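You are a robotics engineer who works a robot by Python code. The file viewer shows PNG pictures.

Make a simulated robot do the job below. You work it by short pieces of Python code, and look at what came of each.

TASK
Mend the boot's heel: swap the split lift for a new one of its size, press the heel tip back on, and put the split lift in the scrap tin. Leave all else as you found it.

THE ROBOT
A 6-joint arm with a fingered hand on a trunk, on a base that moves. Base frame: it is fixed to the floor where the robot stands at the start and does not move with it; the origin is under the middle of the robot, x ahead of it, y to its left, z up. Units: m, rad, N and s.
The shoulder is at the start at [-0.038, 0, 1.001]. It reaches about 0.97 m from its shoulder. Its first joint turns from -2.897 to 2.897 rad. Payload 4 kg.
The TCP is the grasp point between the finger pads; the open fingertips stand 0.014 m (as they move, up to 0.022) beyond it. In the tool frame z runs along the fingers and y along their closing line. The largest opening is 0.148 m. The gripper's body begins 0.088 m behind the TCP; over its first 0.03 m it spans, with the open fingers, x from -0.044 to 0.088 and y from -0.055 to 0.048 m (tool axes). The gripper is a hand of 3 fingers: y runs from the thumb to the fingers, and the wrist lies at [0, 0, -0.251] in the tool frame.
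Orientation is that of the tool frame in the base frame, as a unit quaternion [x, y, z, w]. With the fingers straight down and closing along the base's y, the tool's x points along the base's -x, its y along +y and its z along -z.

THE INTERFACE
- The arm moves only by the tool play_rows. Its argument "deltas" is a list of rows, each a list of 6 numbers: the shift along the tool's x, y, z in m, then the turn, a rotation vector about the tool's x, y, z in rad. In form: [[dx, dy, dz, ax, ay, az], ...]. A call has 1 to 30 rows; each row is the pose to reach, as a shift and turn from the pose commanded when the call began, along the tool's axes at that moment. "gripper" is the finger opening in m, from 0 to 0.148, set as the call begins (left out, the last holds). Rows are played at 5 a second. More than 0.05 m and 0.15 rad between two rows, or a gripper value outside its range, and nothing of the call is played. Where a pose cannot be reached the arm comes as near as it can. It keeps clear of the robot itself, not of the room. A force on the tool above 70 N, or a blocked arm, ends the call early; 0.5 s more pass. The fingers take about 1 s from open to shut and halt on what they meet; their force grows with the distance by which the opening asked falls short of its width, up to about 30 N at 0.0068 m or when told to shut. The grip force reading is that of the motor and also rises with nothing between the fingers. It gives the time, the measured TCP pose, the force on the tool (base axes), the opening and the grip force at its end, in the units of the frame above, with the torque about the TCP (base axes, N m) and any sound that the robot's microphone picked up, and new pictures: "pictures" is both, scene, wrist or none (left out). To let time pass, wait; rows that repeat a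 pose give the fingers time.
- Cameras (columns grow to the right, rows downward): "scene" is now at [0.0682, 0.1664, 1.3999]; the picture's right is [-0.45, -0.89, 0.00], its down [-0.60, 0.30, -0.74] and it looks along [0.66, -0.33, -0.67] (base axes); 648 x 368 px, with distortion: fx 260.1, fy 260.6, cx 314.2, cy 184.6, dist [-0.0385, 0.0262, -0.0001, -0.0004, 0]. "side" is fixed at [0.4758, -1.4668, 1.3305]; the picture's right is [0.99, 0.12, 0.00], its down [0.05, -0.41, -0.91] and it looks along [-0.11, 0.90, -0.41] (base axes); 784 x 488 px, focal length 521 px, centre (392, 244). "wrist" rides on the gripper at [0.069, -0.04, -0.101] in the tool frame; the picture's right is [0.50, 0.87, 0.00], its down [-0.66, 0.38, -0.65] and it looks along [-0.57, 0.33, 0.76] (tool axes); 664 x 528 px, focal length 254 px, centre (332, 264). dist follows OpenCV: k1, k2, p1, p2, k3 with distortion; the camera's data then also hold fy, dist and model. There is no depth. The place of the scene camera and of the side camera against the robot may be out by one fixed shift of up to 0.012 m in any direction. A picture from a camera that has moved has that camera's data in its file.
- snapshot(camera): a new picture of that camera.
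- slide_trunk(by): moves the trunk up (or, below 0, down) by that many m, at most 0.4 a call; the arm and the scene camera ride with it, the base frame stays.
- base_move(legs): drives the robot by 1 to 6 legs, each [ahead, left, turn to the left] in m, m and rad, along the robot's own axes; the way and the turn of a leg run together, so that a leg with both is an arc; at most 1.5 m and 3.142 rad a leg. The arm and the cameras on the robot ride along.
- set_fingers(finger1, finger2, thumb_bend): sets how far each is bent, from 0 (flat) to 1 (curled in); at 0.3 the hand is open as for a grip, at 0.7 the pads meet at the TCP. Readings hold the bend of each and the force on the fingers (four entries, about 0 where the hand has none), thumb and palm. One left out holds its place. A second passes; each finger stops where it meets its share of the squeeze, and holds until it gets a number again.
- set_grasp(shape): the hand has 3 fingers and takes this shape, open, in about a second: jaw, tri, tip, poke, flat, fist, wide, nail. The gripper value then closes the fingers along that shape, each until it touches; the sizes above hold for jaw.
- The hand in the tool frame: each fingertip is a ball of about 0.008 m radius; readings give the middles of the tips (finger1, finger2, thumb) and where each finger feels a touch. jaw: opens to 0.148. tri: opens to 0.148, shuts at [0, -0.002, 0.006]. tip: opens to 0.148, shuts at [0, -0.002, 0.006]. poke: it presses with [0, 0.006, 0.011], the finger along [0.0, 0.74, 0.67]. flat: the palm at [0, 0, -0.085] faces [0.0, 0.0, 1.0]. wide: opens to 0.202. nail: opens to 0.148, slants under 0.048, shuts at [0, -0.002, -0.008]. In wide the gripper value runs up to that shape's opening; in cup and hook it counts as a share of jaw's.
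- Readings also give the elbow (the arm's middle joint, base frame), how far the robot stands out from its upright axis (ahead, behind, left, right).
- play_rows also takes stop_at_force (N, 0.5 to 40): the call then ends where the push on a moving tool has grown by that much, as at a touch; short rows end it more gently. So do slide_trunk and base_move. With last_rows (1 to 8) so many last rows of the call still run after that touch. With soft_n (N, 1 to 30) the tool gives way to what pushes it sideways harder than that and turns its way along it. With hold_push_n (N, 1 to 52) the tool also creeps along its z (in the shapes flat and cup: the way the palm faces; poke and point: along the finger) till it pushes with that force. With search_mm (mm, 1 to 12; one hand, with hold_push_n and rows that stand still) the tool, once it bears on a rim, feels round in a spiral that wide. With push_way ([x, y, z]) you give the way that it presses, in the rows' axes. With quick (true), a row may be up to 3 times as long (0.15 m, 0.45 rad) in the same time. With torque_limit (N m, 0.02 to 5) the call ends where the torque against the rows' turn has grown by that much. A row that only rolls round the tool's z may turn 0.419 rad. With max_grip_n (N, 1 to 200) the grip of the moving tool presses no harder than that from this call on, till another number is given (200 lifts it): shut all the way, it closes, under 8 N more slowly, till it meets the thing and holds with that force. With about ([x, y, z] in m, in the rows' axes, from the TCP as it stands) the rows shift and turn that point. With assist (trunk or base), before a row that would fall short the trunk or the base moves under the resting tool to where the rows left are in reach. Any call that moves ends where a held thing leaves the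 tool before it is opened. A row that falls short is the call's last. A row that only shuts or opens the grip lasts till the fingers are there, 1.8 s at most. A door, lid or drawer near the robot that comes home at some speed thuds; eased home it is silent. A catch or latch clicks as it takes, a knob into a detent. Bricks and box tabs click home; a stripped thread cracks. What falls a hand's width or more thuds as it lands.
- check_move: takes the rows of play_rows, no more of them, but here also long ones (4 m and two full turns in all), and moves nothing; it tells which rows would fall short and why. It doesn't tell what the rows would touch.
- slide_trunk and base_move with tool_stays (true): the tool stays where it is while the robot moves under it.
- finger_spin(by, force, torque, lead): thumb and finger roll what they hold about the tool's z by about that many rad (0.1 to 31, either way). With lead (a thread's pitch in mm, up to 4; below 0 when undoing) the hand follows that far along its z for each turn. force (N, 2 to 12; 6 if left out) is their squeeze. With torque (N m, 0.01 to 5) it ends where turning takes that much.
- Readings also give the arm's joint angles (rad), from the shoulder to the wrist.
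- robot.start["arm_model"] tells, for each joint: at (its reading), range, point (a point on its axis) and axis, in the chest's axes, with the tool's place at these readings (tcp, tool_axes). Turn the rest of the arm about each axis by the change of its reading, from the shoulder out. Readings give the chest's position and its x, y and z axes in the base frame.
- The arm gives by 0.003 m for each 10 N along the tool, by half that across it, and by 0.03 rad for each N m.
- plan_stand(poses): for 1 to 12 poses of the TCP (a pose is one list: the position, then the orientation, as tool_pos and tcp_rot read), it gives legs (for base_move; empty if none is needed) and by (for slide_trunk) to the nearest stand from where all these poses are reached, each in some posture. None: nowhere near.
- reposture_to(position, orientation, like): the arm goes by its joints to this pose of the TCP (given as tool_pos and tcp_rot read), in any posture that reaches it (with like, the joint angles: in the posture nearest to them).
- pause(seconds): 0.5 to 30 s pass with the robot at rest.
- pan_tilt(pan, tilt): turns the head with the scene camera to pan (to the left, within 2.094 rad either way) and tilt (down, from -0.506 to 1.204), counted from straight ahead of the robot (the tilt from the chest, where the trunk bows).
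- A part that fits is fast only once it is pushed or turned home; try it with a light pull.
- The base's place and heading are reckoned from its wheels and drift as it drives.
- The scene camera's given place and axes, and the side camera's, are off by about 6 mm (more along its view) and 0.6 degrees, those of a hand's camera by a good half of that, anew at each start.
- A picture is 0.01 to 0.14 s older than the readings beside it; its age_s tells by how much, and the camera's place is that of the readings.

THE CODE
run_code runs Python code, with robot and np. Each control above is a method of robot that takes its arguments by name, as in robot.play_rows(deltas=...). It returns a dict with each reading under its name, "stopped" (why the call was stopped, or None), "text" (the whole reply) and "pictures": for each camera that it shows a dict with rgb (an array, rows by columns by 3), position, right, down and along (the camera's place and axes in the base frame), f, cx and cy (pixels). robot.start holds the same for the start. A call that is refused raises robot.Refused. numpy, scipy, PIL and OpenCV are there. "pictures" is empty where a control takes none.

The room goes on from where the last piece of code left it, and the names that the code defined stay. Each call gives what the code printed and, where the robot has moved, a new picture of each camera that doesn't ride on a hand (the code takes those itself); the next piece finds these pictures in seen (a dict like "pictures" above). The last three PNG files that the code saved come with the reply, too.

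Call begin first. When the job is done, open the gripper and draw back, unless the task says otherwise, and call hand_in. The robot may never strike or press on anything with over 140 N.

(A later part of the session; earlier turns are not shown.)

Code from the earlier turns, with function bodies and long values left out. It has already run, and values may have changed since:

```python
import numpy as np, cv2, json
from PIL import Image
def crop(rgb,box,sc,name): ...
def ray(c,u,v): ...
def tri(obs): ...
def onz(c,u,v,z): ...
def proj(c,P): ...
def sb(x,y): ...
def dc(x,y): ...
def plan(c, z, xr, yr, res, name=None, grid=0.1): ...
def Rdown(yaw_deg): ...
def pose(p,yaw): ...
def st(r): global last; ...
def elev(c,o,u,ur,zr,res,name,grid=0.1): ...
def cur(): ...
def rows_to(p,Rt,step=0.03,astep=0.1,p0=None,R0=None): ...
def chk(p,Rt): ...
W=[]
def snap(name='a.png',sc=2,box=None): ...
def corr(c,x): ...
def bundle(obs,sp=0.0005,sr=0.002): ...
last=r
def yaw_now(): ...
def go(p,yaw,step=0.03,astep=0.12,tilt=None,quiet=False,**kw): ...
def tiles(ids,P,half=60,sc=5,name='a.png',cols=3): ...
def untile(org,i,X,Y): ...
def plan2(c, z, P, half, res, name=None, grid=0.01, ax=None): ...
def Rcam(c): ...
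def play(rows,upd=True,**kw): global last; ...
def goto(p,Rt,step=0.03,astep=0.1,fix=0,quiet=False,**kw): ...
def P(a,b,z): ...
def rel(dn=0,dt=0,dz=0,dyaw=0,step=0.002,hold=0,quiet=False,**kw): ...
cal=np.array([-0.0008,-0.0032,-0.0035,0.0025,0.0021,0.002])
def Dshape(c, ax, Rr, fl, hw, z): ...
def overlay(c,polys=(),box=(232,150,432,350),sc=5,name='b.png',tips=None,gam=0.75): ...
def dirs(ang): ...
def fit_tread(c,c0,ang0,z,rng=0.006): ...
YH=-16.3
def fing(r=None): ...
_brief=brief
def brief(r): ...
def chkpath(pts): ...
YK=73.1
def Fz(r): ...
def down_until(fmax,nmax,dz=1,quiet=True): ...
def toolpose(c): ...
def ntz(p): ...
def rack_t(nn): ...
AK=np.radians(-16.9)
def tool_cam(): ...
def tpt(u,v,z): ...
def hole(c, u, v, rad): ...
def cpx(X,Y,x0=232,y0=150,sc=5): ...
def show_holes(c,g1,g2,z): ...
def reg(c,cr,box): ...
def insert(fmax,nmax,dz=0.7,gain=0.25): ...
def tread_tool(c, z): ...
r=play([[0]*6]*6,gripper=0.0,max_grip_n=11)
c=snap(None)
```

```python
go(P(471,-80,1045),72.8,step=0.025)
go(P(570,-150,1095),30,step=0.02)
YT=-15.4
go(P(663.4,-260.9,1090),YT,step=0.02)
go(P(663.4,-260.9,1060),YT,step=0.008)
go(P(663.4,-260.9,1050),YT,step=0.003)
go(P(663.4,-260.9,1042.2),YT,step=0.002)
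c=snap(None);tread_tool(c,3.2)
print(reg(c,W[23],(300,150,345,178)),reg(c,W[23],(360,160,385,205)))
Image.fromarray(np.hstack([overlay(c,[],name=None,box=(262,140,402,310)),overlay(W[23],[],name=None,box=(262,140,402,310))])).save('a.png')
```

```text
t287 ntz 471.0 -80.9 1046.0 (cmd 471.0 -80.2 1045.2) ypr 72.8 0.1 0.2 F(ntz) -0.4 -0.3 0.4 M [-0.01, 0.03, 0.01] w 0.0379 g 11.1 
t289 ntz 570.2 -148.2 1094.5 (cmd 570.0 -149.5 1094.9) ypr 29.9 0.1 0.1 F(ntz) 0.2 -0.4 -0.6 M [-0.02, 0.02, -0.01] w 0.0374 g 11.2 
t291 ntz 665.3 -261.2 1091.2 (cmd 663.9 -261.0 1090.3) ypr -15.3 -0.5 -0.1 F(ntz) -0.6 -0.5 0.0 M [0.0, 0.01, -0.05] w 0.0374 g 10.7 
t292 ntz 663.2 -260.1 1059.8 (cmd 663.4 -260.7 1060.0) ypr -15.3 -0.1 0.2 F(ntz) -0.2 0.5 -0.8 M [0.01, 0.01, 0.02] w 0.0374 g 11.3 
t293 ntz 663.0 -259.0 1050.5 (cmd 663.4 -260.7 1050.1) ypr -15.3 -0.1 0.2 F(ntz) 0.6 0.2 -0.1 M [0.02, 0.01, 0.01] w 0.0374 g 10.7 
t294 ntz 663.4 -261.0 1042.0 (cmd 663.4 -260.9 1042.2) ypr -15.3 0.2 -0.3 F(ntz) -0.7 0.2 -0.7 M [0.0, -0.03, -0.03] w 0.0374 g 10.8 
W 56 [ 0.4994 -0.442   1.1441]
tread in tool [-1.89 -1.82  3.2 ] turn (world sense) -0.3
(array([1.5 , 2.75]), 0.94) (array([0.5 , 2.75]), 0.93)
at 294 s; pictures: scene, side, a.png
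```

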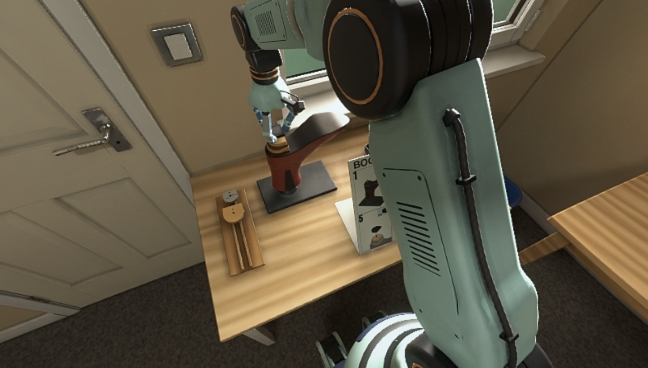

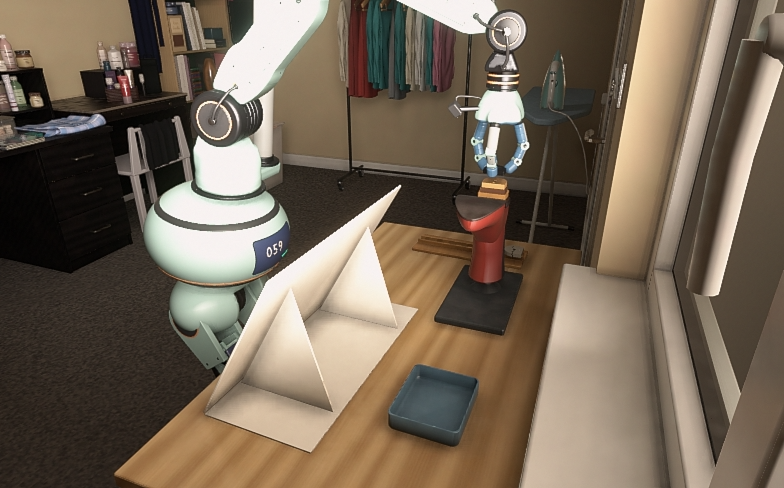

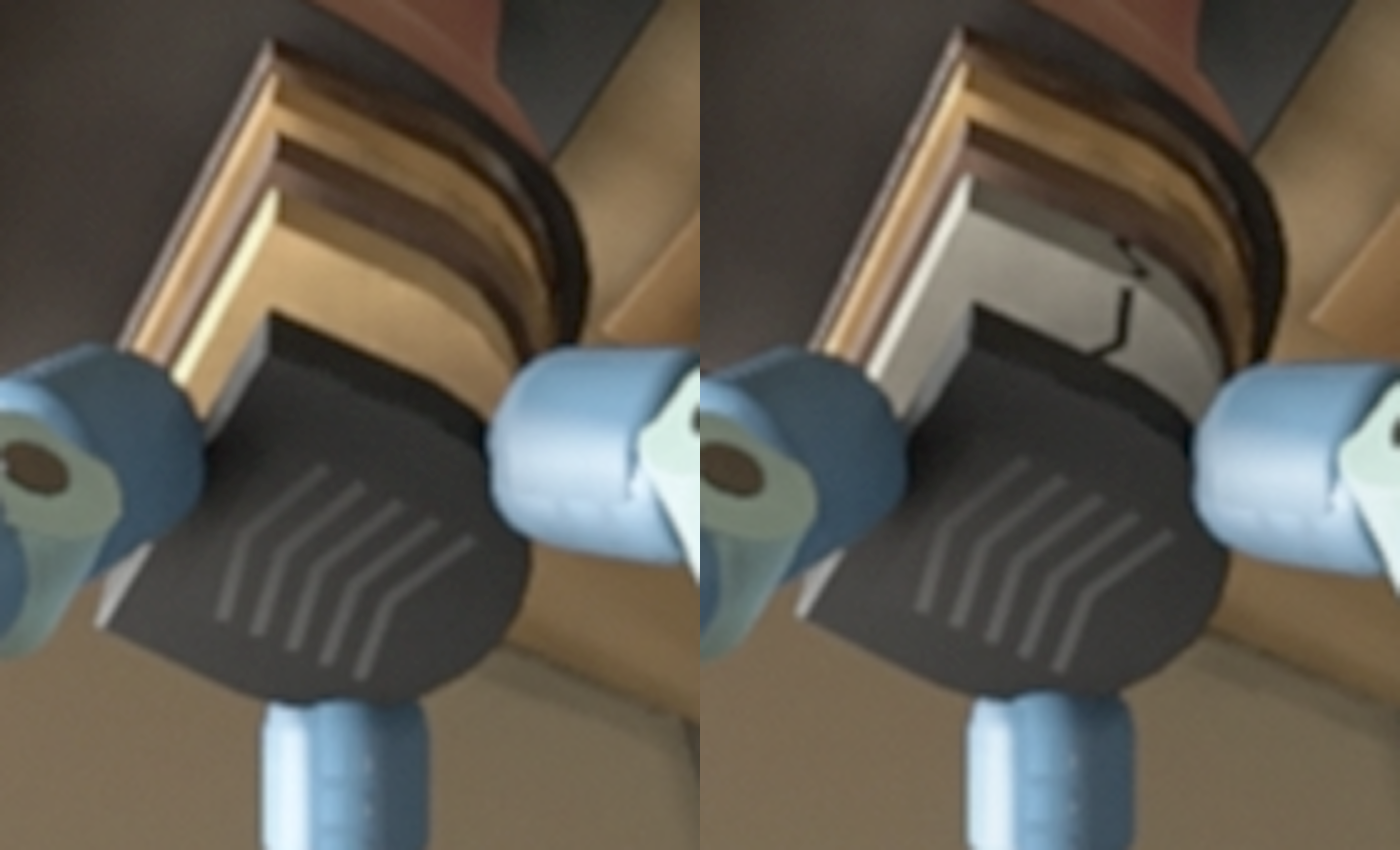

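```python
r=insert(4.0,20)
c=snap(None);tread_tool(c,3.2)
Image.fromarray(np.hstack([overlay(c,[],name=None,box=(262,140,402,310)),overlay(W[22],[],name=None,box=(262,140,402,310))])).save('a.png')
```

```text
cmd [ 663.4 -260.9 1041.5] meas [ 663.8 -260.1 1040.4] F 0.3 0.2 -0.5 [0.01, -0.02, -0.02]  
cmd [ 663.4 -260.9 1040.8] meas [ 663.8 -260.1 1040.5] F -0.1 -0.0 -0.4 [0.0, -0.01, -0.02]  
cmd [ 663.4 -260.9 1040.1] meas [ 662.3 -260.  1040.5] F 0.1 -0.2 -0.4 [0.0, 0.02, -0.04]  
cmd [ 663.4 -260.9 1039.4] meas [ 662.3 -260.  1040.6] F -0.2 0.1 -0.6 [0.03, -0.02, 0.0]  
cmd [ 663.4 -260.9 1038.7] meas [ 663.4 -261.3 1039.2] F -0.1 0.0 -0.2 [0.01, 0.05, -0.02]  
cmd [ 663.4 -260.9 1038. ] meas [ 662.7 -261.9 1037.7] F -0.0 -0.0 0.1 [0.01, 0.02, -0.04]  
cmd [ 663.4 -260.9 1037.3] meas [ 663.1 -260.9 1036.6] F 0.2 0.1 -0.5 [0.01, -0.03, 0.0]  
cmd [ 663.4 -260.9 1036.6] meas [ 661.2 -260.3 1036.3] F -0.2 -0.2 -0.1 [0.03, 0.02, 0.0]  
cmd [ 663.4 -260.9 1035.9] meas [ 663.7 -261.1 1036.6] F 0.6 -0.2 0.1 [0.01, 0.0, -0.05]  
cmd [ 663.4 -260.9 1035.2] meas [ 663.3 -261.1 1035.7] F 0.1 0.0 0.2 [-0.03, 0.01, -0.01]  
cmd [ 663.4 -260.9 1034.5] meas [ 663.4 -261.1 1035.7] F 0.5 -0.4 -0.3 [-0.03, 0.01, 0.01]  
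cmd [ 663.4 -260.9 1033.8] meas [ 663. -259. 1034.] F 1.0 0.6 -0.2 [-0.01, -0.01, 0.01]  
cmd [ 663.6 -260.8 1033.1] meas [ 663.6 -260.1 1034.7] F 1.2 1.6 0.9 [0.05, -0.02, -0.01]  
cmd [ 663.9 -260.4 1032.4] meas [ 664.1 -260.1 1033.6] F 0.2 1.1 1.8 [0.01, 0.03, 0.04]  
cmd [ 664.  -260.1 1031.7] meas [ 664.8 -259.8 1031.4] F 0.1 -0.6 2.9 [-0.03, 0.01, 0.0]  
cmd [ 664.  -260.1 1031. ] meas [ 664.8 -259.9 1031.4] F 0.5 0.0 3.0 [0.01, -0.06, 0.01]  
cmd [ 664.  -260.1 1030.3] meas [ 664.9 -260.  1030.9] F 0.9 -0.0 3.5 [0.01, -0.02, 0.03]  
cmd [ 664.  -260.1 1029.6] meas [ 663.2 -260.1 1032.3] F 0.7 0.6 4.4 [0.02, 0.0, 0.01]  
W 57 [ 0.5002 -0.4415  1.1331]
tread in tool [-2.32 -1.73  3.2 ] turn (world sense) 0.6
at 307 s; pictures: scene, side, a.png
```

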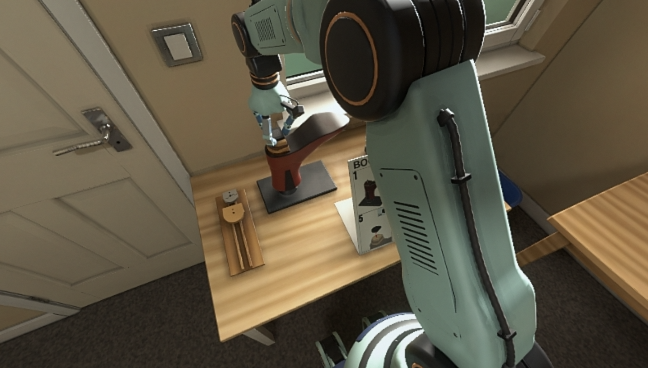

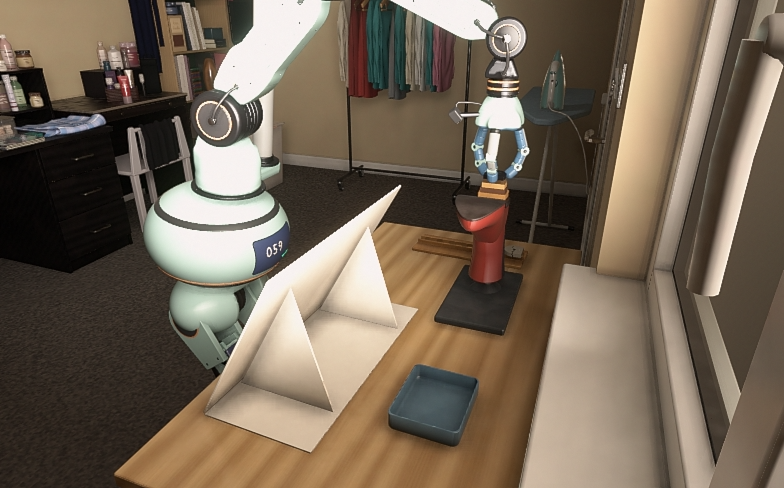

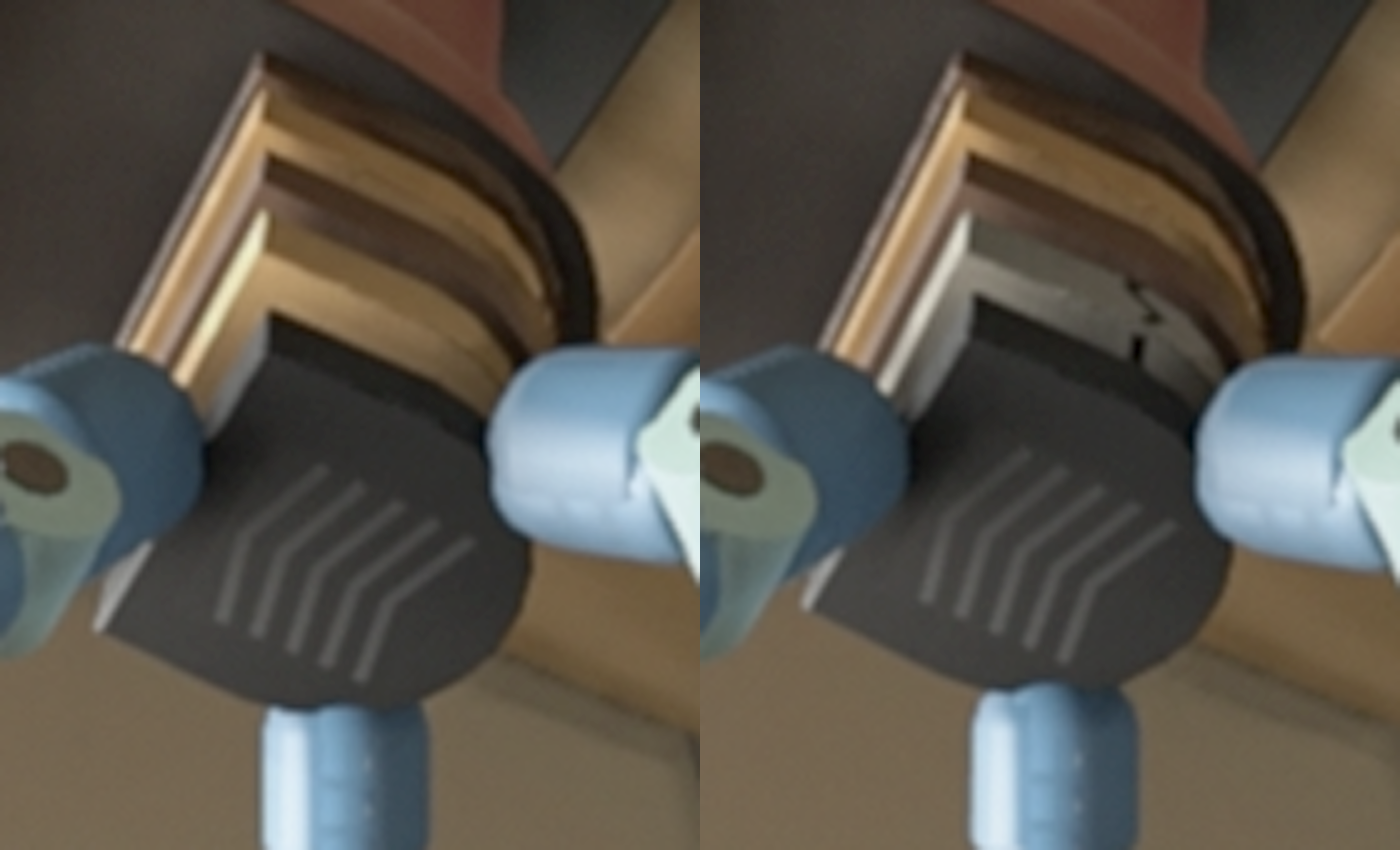

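```python
r=insert(15.0,14,dz=1.0,gain=0.2)
c=snap(None);tread_tool(c,3.2);fing()
Image.fromarray(np.hstack([overlay(c,[],name=None,box=(262,140,402,310)),overlay(W[21],[],name=None,box=(262,140,402,310))])).save('a.png')
```

```text
cmd [ 664.1 -260.  1028.6] meas [ 663.6 -260.2 1031.7] F 0.3 0.1 5.8 [-0.01, -0.02, 0.01]  
cmd [ 664.1 -260.  1027.6] meas [ 663.7 -260.  1031.6] F -0.8 -1.3 6.7 [-0.05, 0.0, -0.01]  
cmd [ 664.  -260.2 1026.6] meas [ 664.2 -261.2 1030.4] F 1.7 -0.7 7.1 [-0.06, -0.06, 0.04]  
cmd [ 664.3 -260.4 1025.6] meas [ 664.3 -261.3 1030.1] F 0.6 0.1 7.8 [-0.02, -0.02, -0.02]  
cmd [ 664.3 -260.4 1024.6] meas [ 664.  -260.4 1029.8] F 2.2 -0.4 10.4 [-0.04, -0.03, -0.01]  
cmd [ 664.7 -260.4 1023.6] meas [ 664.1 -260.5 1029.5] F 2.4 -0.1 10.8 [-0.03, 0.0, -0.03]  
cmd [ 665.1 -260.5 1022.6] meas [ 663.2 -261.2 1028.1] F 1.1 0.4 12.5 [-0.03, -0.01, -0.03]  
cmd [ 665.3 -260.4 1021.6] meas [ 663.2 -261.2 1028. ] F 0.7 0.4 12.6 [-0.03, 0.01, -0.04]  
cmd [ 665.3 -260.4 1020.6] meas [ 664.3 -260.6 1027.7] F 0.6 0.7 14.2 [-0.02, -0.01, 0.03]  
cmd [ 665.5 -260.2 1019.6] meas [ 664.6 -260.8 1027.5] F -0.8 0.7 14.5 [-0.05, 0.04, 0.03]  
cmd [ 665.3 -260.1 1018.6] meas [ 664.5 -259.1 1025.5] F -0.0 -0.5 11.3 [-0.05, -0.03, 0.03] ['heard: snap'] 
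cmd [ 665.3 -260.1 1017.6] meas [ 664.5 -259.3 1025.3] F 0.0 -0.4 12.1 [-0.02, -0.03, 0.02]  
cmd [ 665.3 -260.1 1016.6] meas [ 664.3 -260.2 1024.1] F 0.4 0.1 13.6 [0.0, -0.01, -0.01]  
cmd [ 665.3 -260.1 1015.6] meas [ 664.5 -259.9 1023.9] F -0.3 -1.2 14.3 [-0.04, 0.01, -0.01]  
W 58 [ 0.4994 -0.441   1.1253]
tread in tool [-2.97 -1.56  3.21] turn (world sense) 1.1
    tips [[22.3, 11.7, 4.8], [-23.1, 13.3, 4.1], [-0.1, -27.4, 6.4]] ff [11.0, 13.8] [13.9, 0.1] [0.61, 0.61, 0.59]
at 317 s; pictures: scene, side, a.png
```

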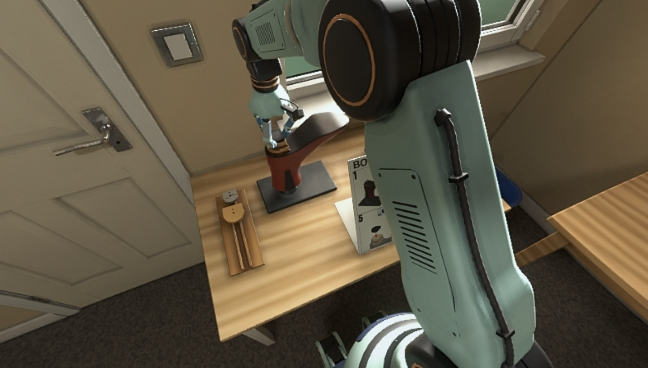

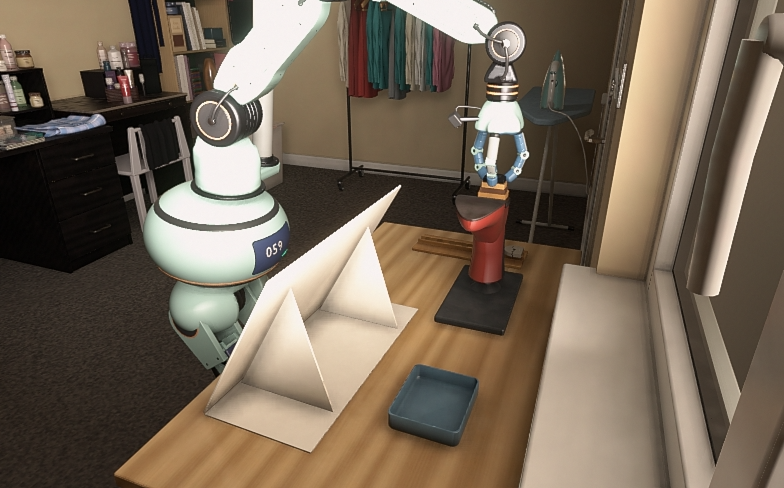

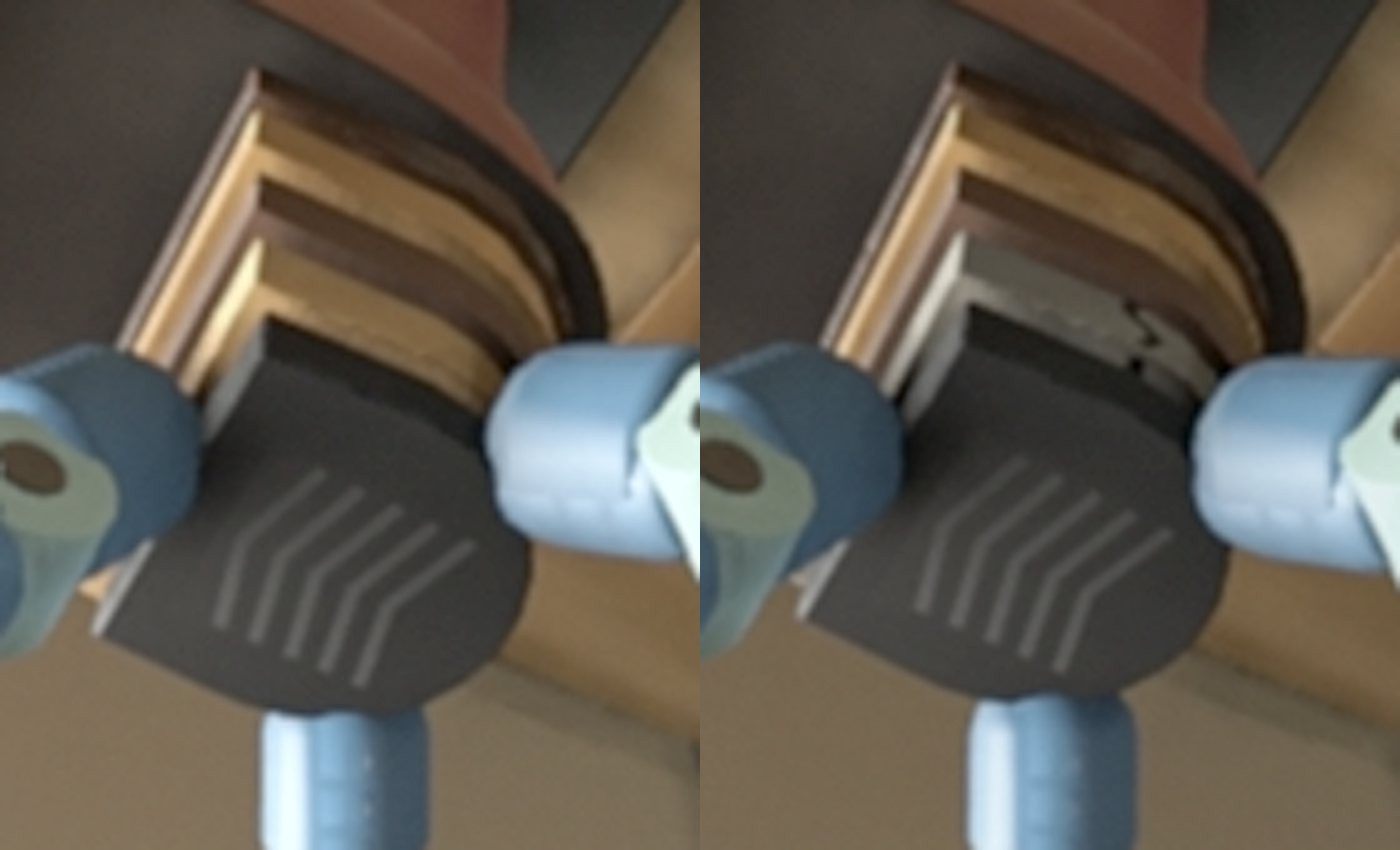

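```python
rel(dz=8.5,step=0.002,hold=1,upd=False)
r=play([[0]*6]*4,gripper=0.056);brief(r)
go(P(664.8,-260,1036),YH,step=0.004)
c=snap(None);B4=len(W)-1
go(P(664.8,-261,1054),YH,step=0.005)
r=play([[0]*6]*10,gripper=0.0,max_grip_n=30);brief(r)
r=play([[0]*6]*3,gripper=0.0,max_grip_n=15);brief(r);fing()
go(P(665,-262,1043),YH,step=0.003)
r=down_until(4,10);_brief(r);fing()
Image.fromarray(np.hstack([overlay(W[B4],[],name=None,box=(262,130,402,300)),overlay(W[18],[],name=None,box=(262,130,402,300))])).save('a.png')
```

```text
t318 ntz 664.5 -260.0 1024.4 (cmd 665.3 -260.1 1024.1) ypr -15.3 0.2 -0.3 F(ntz) -1.4 -0.8 0.5 M [-0.04, 0.03, -0.03] w 0.0382 g 10.9 
t320 ntz 664.7 -259.9 1023.9 (cmd 665.3 -260.1 1024.1) ypr -15.3 0.2 -0.3 F(ntz) -0.1 0.2 -0.5 M [-0.01, 0.0, 0.0] w 0.0568 g 0.2 
    ['mean force: [-0.83, 0.1, 0.27]']
t321 ntz 664.9 -259.8 1035.7 (cmd 664.8 -260.0 1036.0) ypr -16.3 0.0 -0.2 F(ntz) 0.7 -0.1 0.2 M [-0.04, 0.0, -0.02] w 0.0568 g 0.1 
W 59 [ 0.5005 -0.4404  1.1377]
t322 ntz 664.8 -260.9 1055.4 (cmd 664.8 -261.0 1054.1) ypr -16.3 0.0 -0.2 F(ntz) -0.9 0.1 0.1 M [0.01, -0.02, -0.06] w 0.0568 g 0.0 
t326 ntz 664.7 -261.9 1054.6 (cmd 664.8 -261.0 1054.1) ypr -16.3 0.0 -0.2 F(ntz) -0.1 0.2 0.4 M [0.0, 0.01, -0.02] w 0.0 g 29.9 
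    ['mean force: [0.11, 0.07, 0.14]']
t327 ntz 664.6 -261.8 1054.6 (cmd 664.8 -261.0 1054.1) ypr -16.3 0.0 -0.2 F(ntz) 0.2 -0.6 0.2 M [0.04, 0.01, 0.03] w 0.0 g 14.8 
    ['mean force: [-0.05, 0.19, 0.07]']
    tips [[5.2, 2.8, 5.4], [-3.9, 2.2, 7.6], [0.2, -5.8, 5.5]] ff [0.0, 0.1] [0.0, 0.0] [0.7, 0.71, 0.7]
t328 ntz 664.5 -262.0 1043.0 (cmd 664.9 -262.0 1043.0) ypr -16.3 0.1 -0.2 F(ntz) -0.4 -0.5 0.4 M [-0.02, 0.01, 0.02] w 0.0 g 15.0 
cmd z 1042.0 meas 1042.4 F 0.0 -0.3 -0.1  
cmd z 1041.0 meas 1041.1 F 0.1 -0.5 -0.4  
cmd z 1040.0 meas 1039.5 F 0.4 0.1 0.1  
cmd z 1039.0 meas 1039.6 F 0.1 0.1 0.4  
cmd z 1038.0 meas 1038.2 F 0.5 0.3 1.9  
cmd z 1037.0 meas 1038.1 F 0.4 0.3 2.6  
cmd z 1036.0 meas 1038.1 F 0.4 0.1 5.0  
t333 ntz 663.9 -262.0 1038.1 (cmd 664.9 -262.0 1036.0) ypr -16.3 -0.1 -0.2 F(ntz) 1.0 0.3 4.8 M [0.01, -0.01, -0.01] w 0.0 g 15.0 
    ['mean force: [0.39, -0.05, 4.98]']
    tips [[5.2, 2.8, 5.4], [-3.4, 2.9, 7.1], [0.2, -5.8, 5.5]] ff [0.0, 0.0] [0.0, 0.1] [0.7, 0.71, 0.7]
at 333 s; pictures: scene, side, a.png
```

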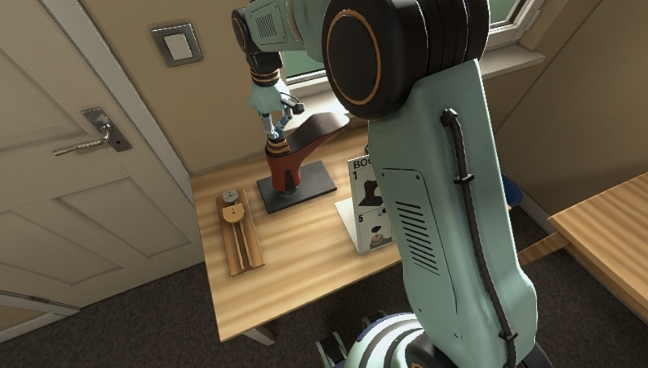

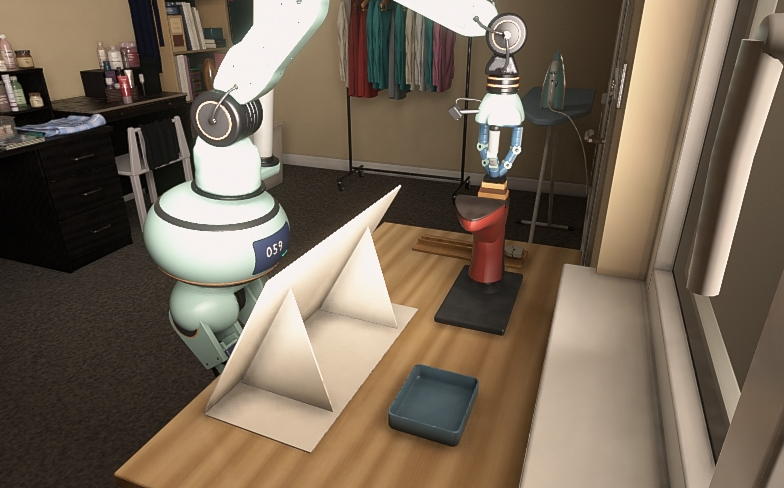

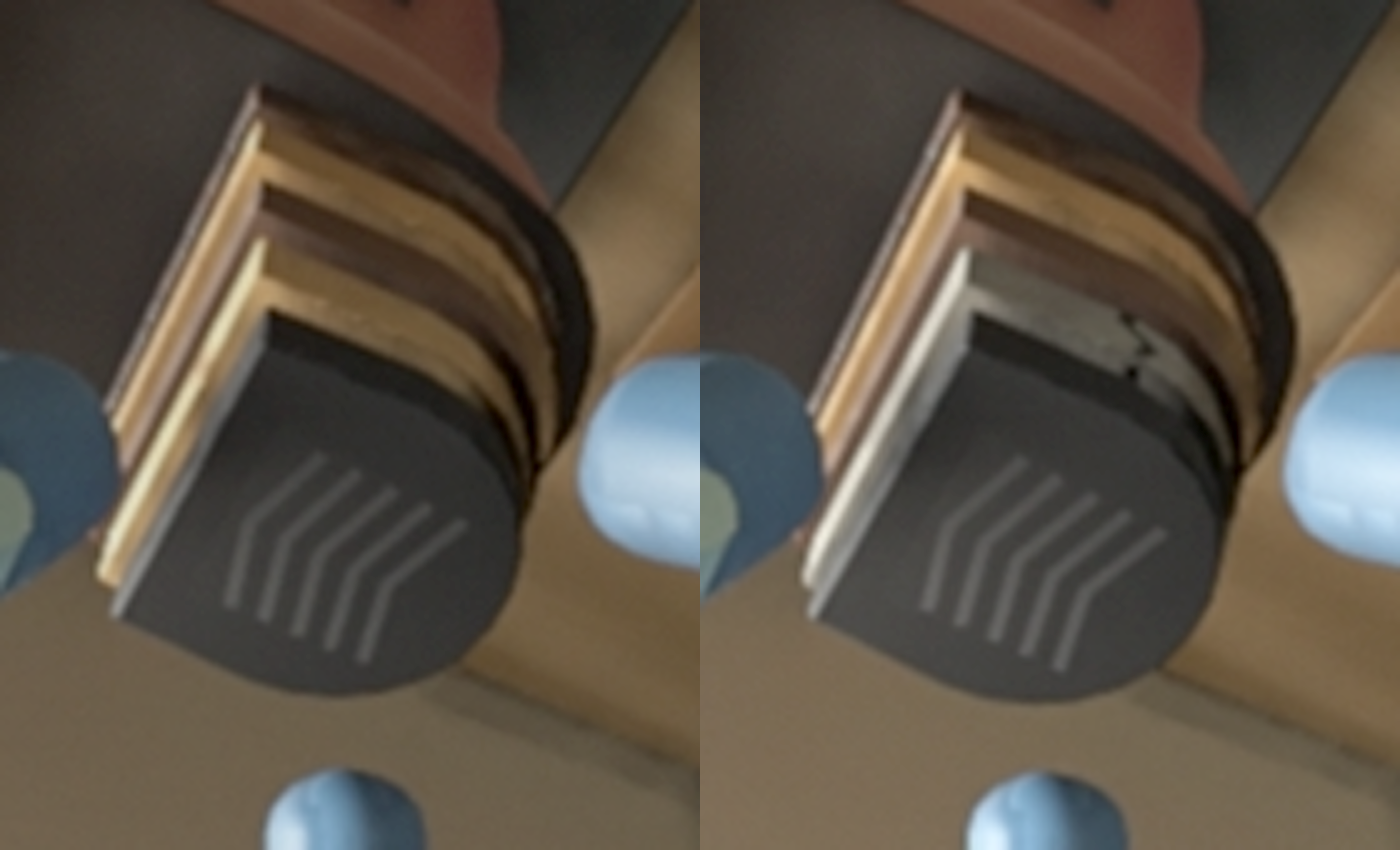

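```python
r=down_until(24,12,dz=1.6);fing()
go(P(665,-262,1052),YH,step=0.003)
r=play([[0]*6]*4,gripper=0.09,max_grip_n=30)
ids=[]
for yaw in [45,-45,-135]:
    go(P(665,-261,1052),yaw,quiet=True);c=snap(None);ids.append(len(W)-1);fit_tread(c,P(665,-262.5,0),np.radians(-105),1.024,0.003)
ims=[]
for i in ids+[2,3,4]:
    uv=proj(W[i],(P(665,-262.5,1016) if i>10 else P(665,-257.1,1016)))[0].round().astype(int)
    im=cv2.resize(W[i]['rgb'][uv[1]-58:uv[1]+46,uv[0]-52:uv[0]+52],None,fx=5,fy=5,interpolation=cv2.INTER_CUBIC);ims.append((255*(im/255.)**.75).astype(np.uint8))
Image.fromarray(np.vstack([np.hstack(ims[:3]),np.hstack(ims[3:])])).save('a.png')
```

```text
cmd z 1034.4 meas 1038.0 F 0.7 0.8 6.8  
cmd z 1032.8 meas 1037.9 F -0.8 1.1 11.1  
cmd z 1031.2 meas 1037.4 F -1.8 0.9 12.6  
cmd z 1029.6 meas 1037.2 F 0.3 0.6 16.9  
cmd z 1028.0 meas 1037.1 F 0.4 0.4 19.4  
cmd z 1026.4 meas 1037.1 F 0.3 0.5 21.4  
cmd z 1024.8 meas 1037.0 F -1.5 0.8 25.9  
    tips [[5.9, 2.4, 6.1], [-4.0, 2.6, 6.3], [0.2, -8.3, 5.4]] ff [0.0, 0.0] [0.0, 0.0] [0.71, 0.71, 0.7]
t340 ntz 664.3 -261.6 1052.0 (cmd 664.9 -262.0 1052.0) ypr -16.3 0.0 -0.2 F(ntz) 0.1 -0.4 0.5 M [0.0, 0.0, 0.0] w 0.0 g 14.9 
W 60 [ 0.5565 -0.4988  1.1526]
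tread n,t 664.7 -262.9 ang -105.3 score 23.6 | rel. to tool n,t,z [  0.1  -1.5 -27.3]
W 61 [ 0.4986 -0.4023  1.1527]
tread n,t 663.9 -261.2 ang -105.2 score 22.4 | rel. to tool n,t,z [  0.1  -0.1 -27.6]
W 62 [ 0.5962 -0.3449  1.1527]
tread n,t 665.3 -260.4 ang -105.2 score 22.9 | rel. to tool n,t,z [  0.1  -0.4 -27.5]
at 351 s; pictures: scene, side, a.png
```

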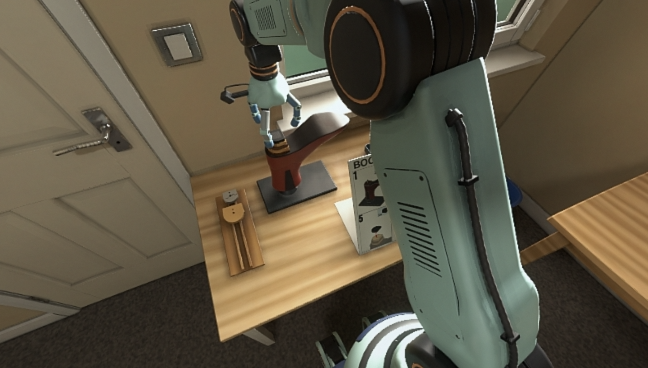

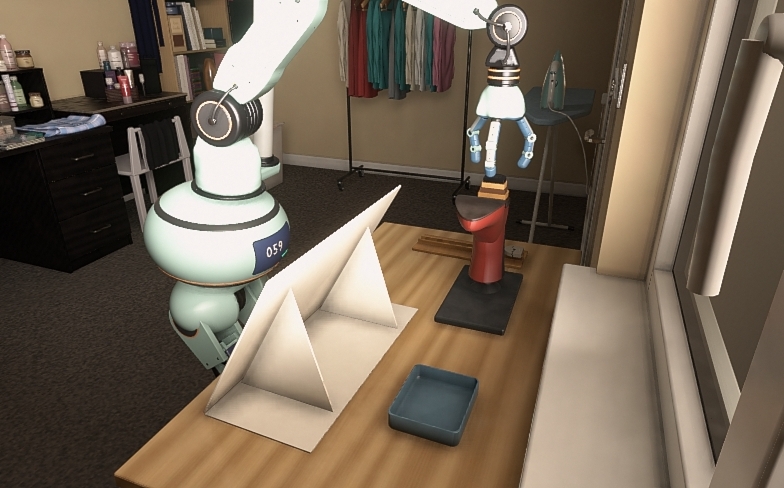

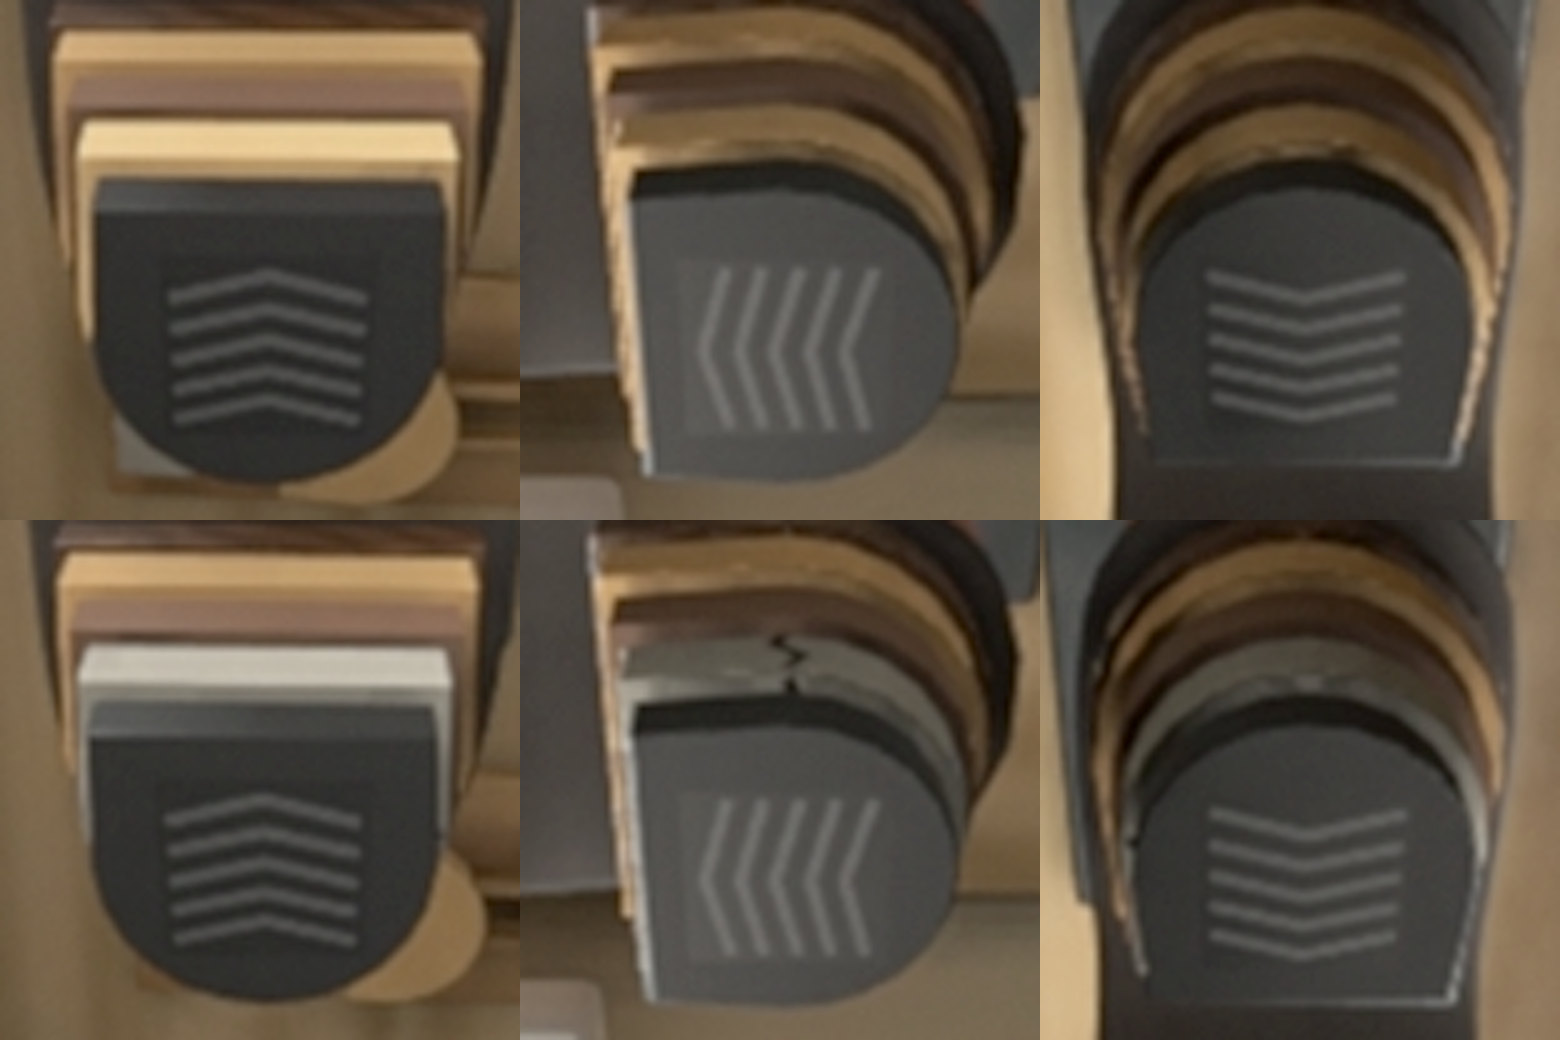

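```python
go(P(665,-261,1088),-100,step=0.012,quiet=True)
go(P(665,-261,1088),-16,quiet=True)
go(P(680,-170,1090),30,step=0.03,gripper=0.053,quiet=True)
go(P(692.8,-86.4,1060),YK,step=0.03,quiet=True)
go(P(692.8,-86.4,830),YK,step=0.025,quiet=True)
go(P(692.8,-86.4,806),YK,step=0.006)
c=snap(None);overlay(c,[Dshape(P(695.5,-86.4,0),dirs(AK)[0],.0235,.0207,.022,.790)],name='a.png')
go(P(692.8,-86.4,792),YK,step=0.003)
c=snap(None);overlay(c,[],name='b.png');
```

```text
t363 ntz 692.3 -88.3 804.3 (cmd 692.8 -86.6 805.8) ypr 73.0 -0.1 -0.1 F(ntz) -0.7 -0.8 -0.1 M [-0.02, 0.01, 0.01] w 0.0539 g 0.1 
W 63 [ 0.6653 -0.339   0.9056]
t364 ntz 693.4 -86.3 790.7 (cmd 692.9 -86.4 791.9) ypr 73.0 -0.1 -0.1 F(ntz) 0.1 0.9 -0.5 M [-0.02, 0.02, 0.01] w 0.0539 g 0.1 
W 64 [ 0.6655 -0.3378  0.8922]
at 364 s; pictures: scene, side, a.png, b.png
```

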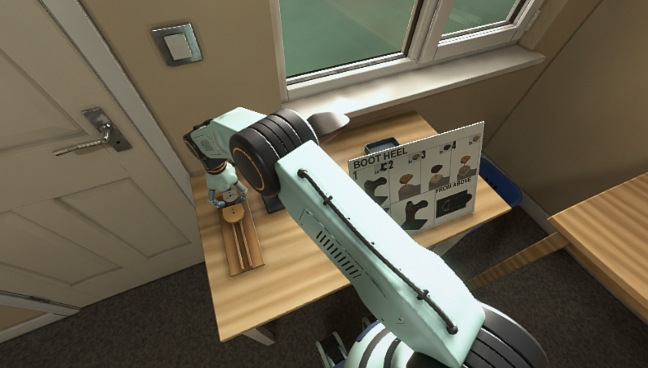

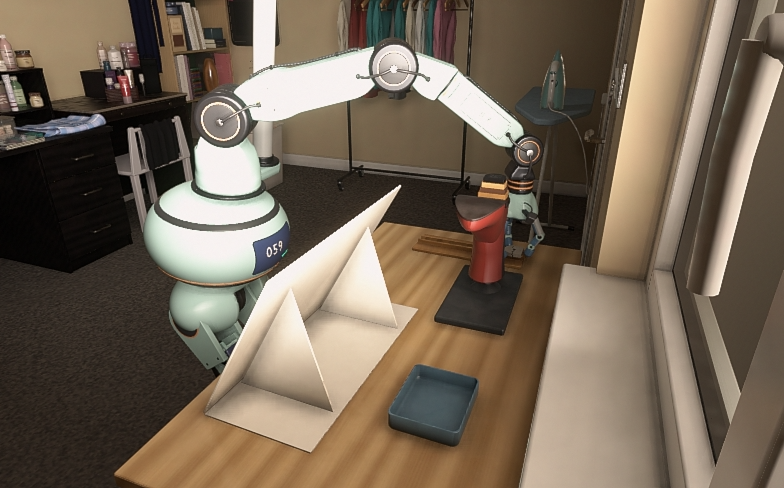

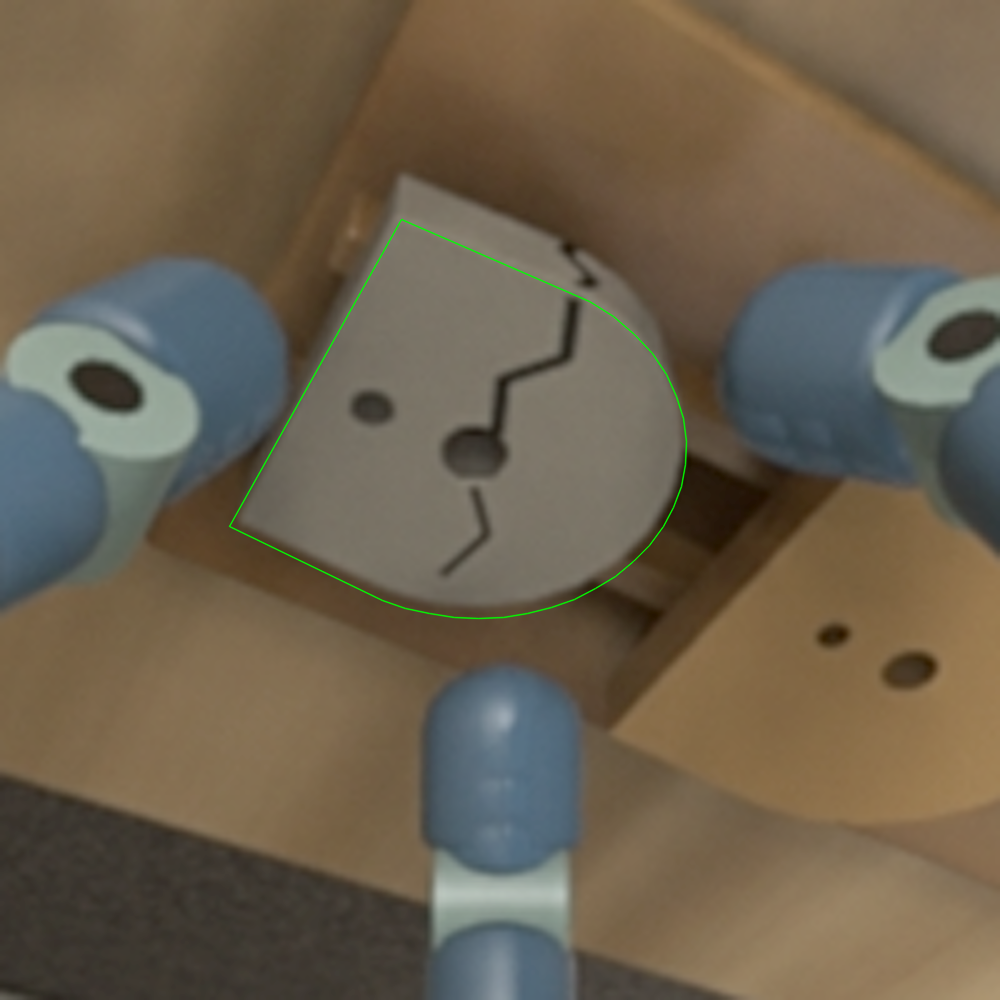

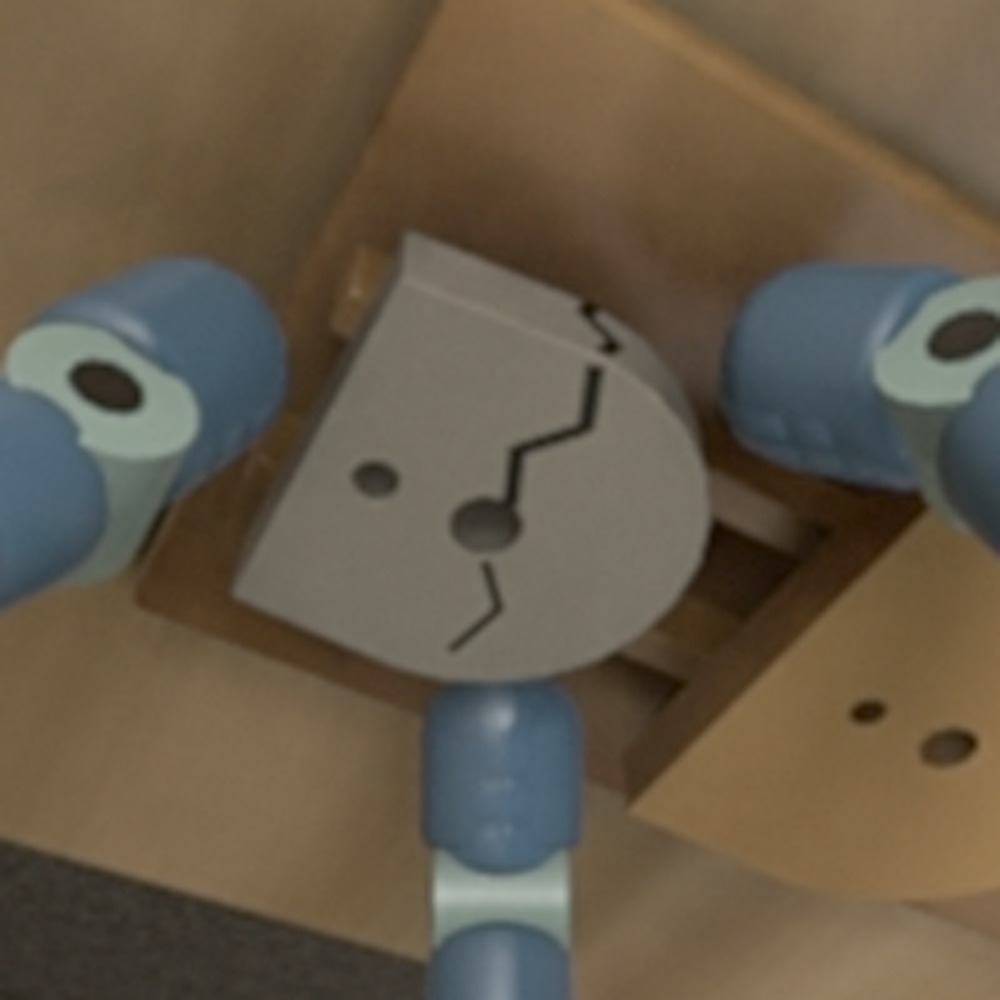

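```python
r=play([[0]*6]*3,gripper=0.047)
r=play([[0]*6]*8,gripper=0.0,max_grip_n=4);_brief(r)
r=play([[0]*6]*6,gripper=0.0,max_grip_n=10);_brief(r)
rel(dz=15,step=0.003)
go(P(692,-85,1060),YK,step=0.02)
go(P(600,-150,1110),20,step=0.02)
S=robot.snapshot(camera='scene')['pictures']['scene'];D=robot.snapshot(camera='side')['pictures']['side']
print('card top L',ntz(tri([(S,348,160),(D,400,185)])[0]),'card top R',ntz(tri([(S,484,122),(D,268,281)])[0]))
print('tin corners (side, rim z .785)',[ntz(onz(D,u,v,0.785)) for u,v in [(414,364),(480,376),(457,430),(387,411)]])
print('sill',ntz(tri([(S,279,123),(D,563,264)])[0]))
chkpath([(P(590,-350,1110),-15),(P(620,-600,1110),-45),(P(669,-671,1090),-45),(P(669,-671,900),-45),(P(669,-671,770),-45)])
```

```text
t367 ntz 693.4 -86.4 791.0 (cmd 692.9 -86.4 791.9) ypr 73.0 -0.1 -0.2 F(ntz) 0.2 0.8 -0.6 M [-0.01, 0.02, 0.04] w 0.0399 g 4.2 
    ['mean force: [-0.22, -0.02, 0.18]', 'touch: [[0.0196, 0.0115, 0.0059], [-0.0202, 0.0112, 0.006], [-0.0002, -0.0228, 0.0058]]']
t369 ntz 693.4 -86.4 791.0 (cmd 692.9 -86.4 791.9) ypr 73.0 -0.1 -0.2 F(ntz) 0.0 0.3 0.3 M [-0.01, 0.01, 0.01] w 0.0403 g 10.0 
    ['mean force: [-0.08, -0.01, -0.12]', 'touch: [[0.0198, 0.0113, 0.0063], [-0.0196, 0.0114, 0.0055], [-0.0002, -0.0226, 0.0065]]']
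t370 ntz 695.0 -86.8 806.3 (cmd 693.1 -86.4 806.8) ypr 73.0 -0.1 -0.2 F(ntz) -0.3 0.0 -1.1 M [0.02, -0.01, 0.0] w 0.0403 g 10.1 
t373 ntz 692.3 -84.0 1059.4 (cmd 692.1 -84.8 1059.8) ypr 73.0 -0.1 -0.2 F(ntz) 0.8 0.1 -0.3 M [0.01, 0.02, 0.04] w 0.0414 g 9.9 
t375 ntz 600.3 -150.2 1110.7 (cmd 600.1 -150.1 1110.2) ypr 19.8 -0.0 -0.1 F(ntz) 0.4 0.7 -0.2 M [0.02, -0.01, 0.01] w 0.0413 g 9.8 
card top L [ 503.7 -400.5 1024.3] card top R [ 487.2 -818.9 1020.7]
tin corners (side, rim z .785) [array([ 606.7, -617.5,  785. ]), array([ 717. , -607.8,  785. ]), array([ 713.3, -737.3,  785. ]), array([ 606.5, -738.2,  785. ])]
sill [ 824.3 -324.4  890.3]
every row is in reach
at 375 s; pictures: scene, side
```

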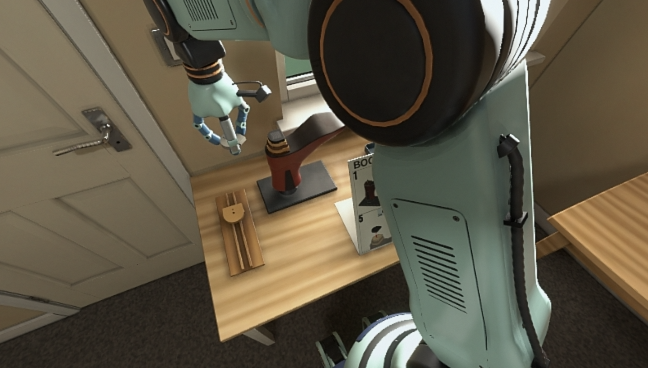

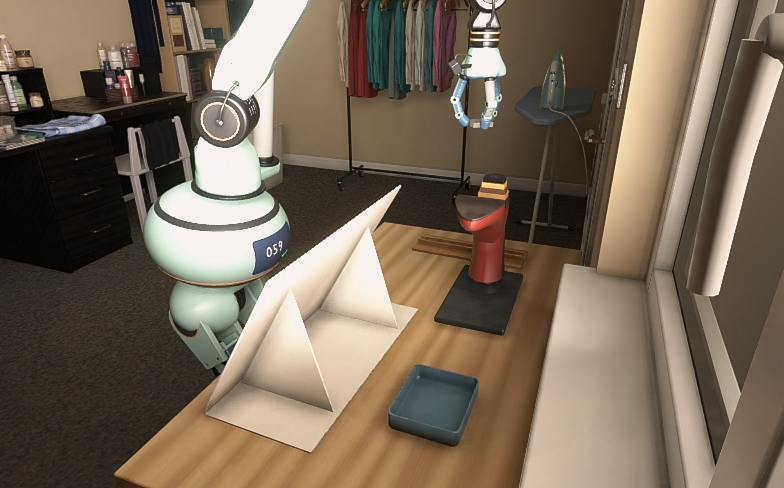

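```python
go(P(590,-350,1110),30,step=0.02)
go(P(630,-600,1105),40,step=0.02)
go(P(661,-675,1075),45,step=0.02)
go(P(661,-675,930),45,step=0.015)
c=snap('a.png');print(ntz(np.array(last['elbow'])))
plan2(corr(c,cal),0.785,P(661,-675,0),0.12,0.0003,'b.png',0.02);
```

```text
t378 ntz 590.8 -351.4 1108.5 (cmd 590.2 -350.4 1109.6) ypr 29.8 0.4 0.1 F(ntz) 0.2 0.3 -0.1 M [-0.01, 0.03, 0.0] w 0.0411 g 10.1 
t381 ntz 632.8 -599.8 1103.7 (cmd 630.7 -600.0 1104.7) ypr 40.2 0.3 -0.2 F(ntz) -0.2 -0.1 -0.7 M [0.02, 0.01, 0.02] w 0.0412 g 10.3 
t382 ntz 636.6 -606.5 1100.7 (cmd 636.6 -606.5 1100.7) ypr 40.2 0.3 -0.2 F(ntz) -0.4 -0.1 0.3 M [-0.04, 0.0, 0.03] w 0.0412 g 10.1 
    ['out of reach, approached as far as the arm can: row 1 (row 1: joint 6 at its end (1 is at the shoulder); short by 0.01 m and 0.017 rad)']
t383 ntz 641.3 -614.7 1074.8 (cmd 641.3 -614.7 1074.8) ypr 40.2 0.4 -0.8 F(ntz) -0.2 0.6 0.7 M [0.02, -0.01, -0.03] w 0.0412 g 9.8 
    ['out of reach, approached as far as the arm can: row 3 (row 3: joint 6 at its end (1 is at the shoulder); short by 0.016 m and 0.017 rad)']
W 65 [ 0.4372 -0.8315  1.1775]
[ 337.8 -453.6 1378.6]
at 383 s; pictures: scene, side, a.png, b.png
```

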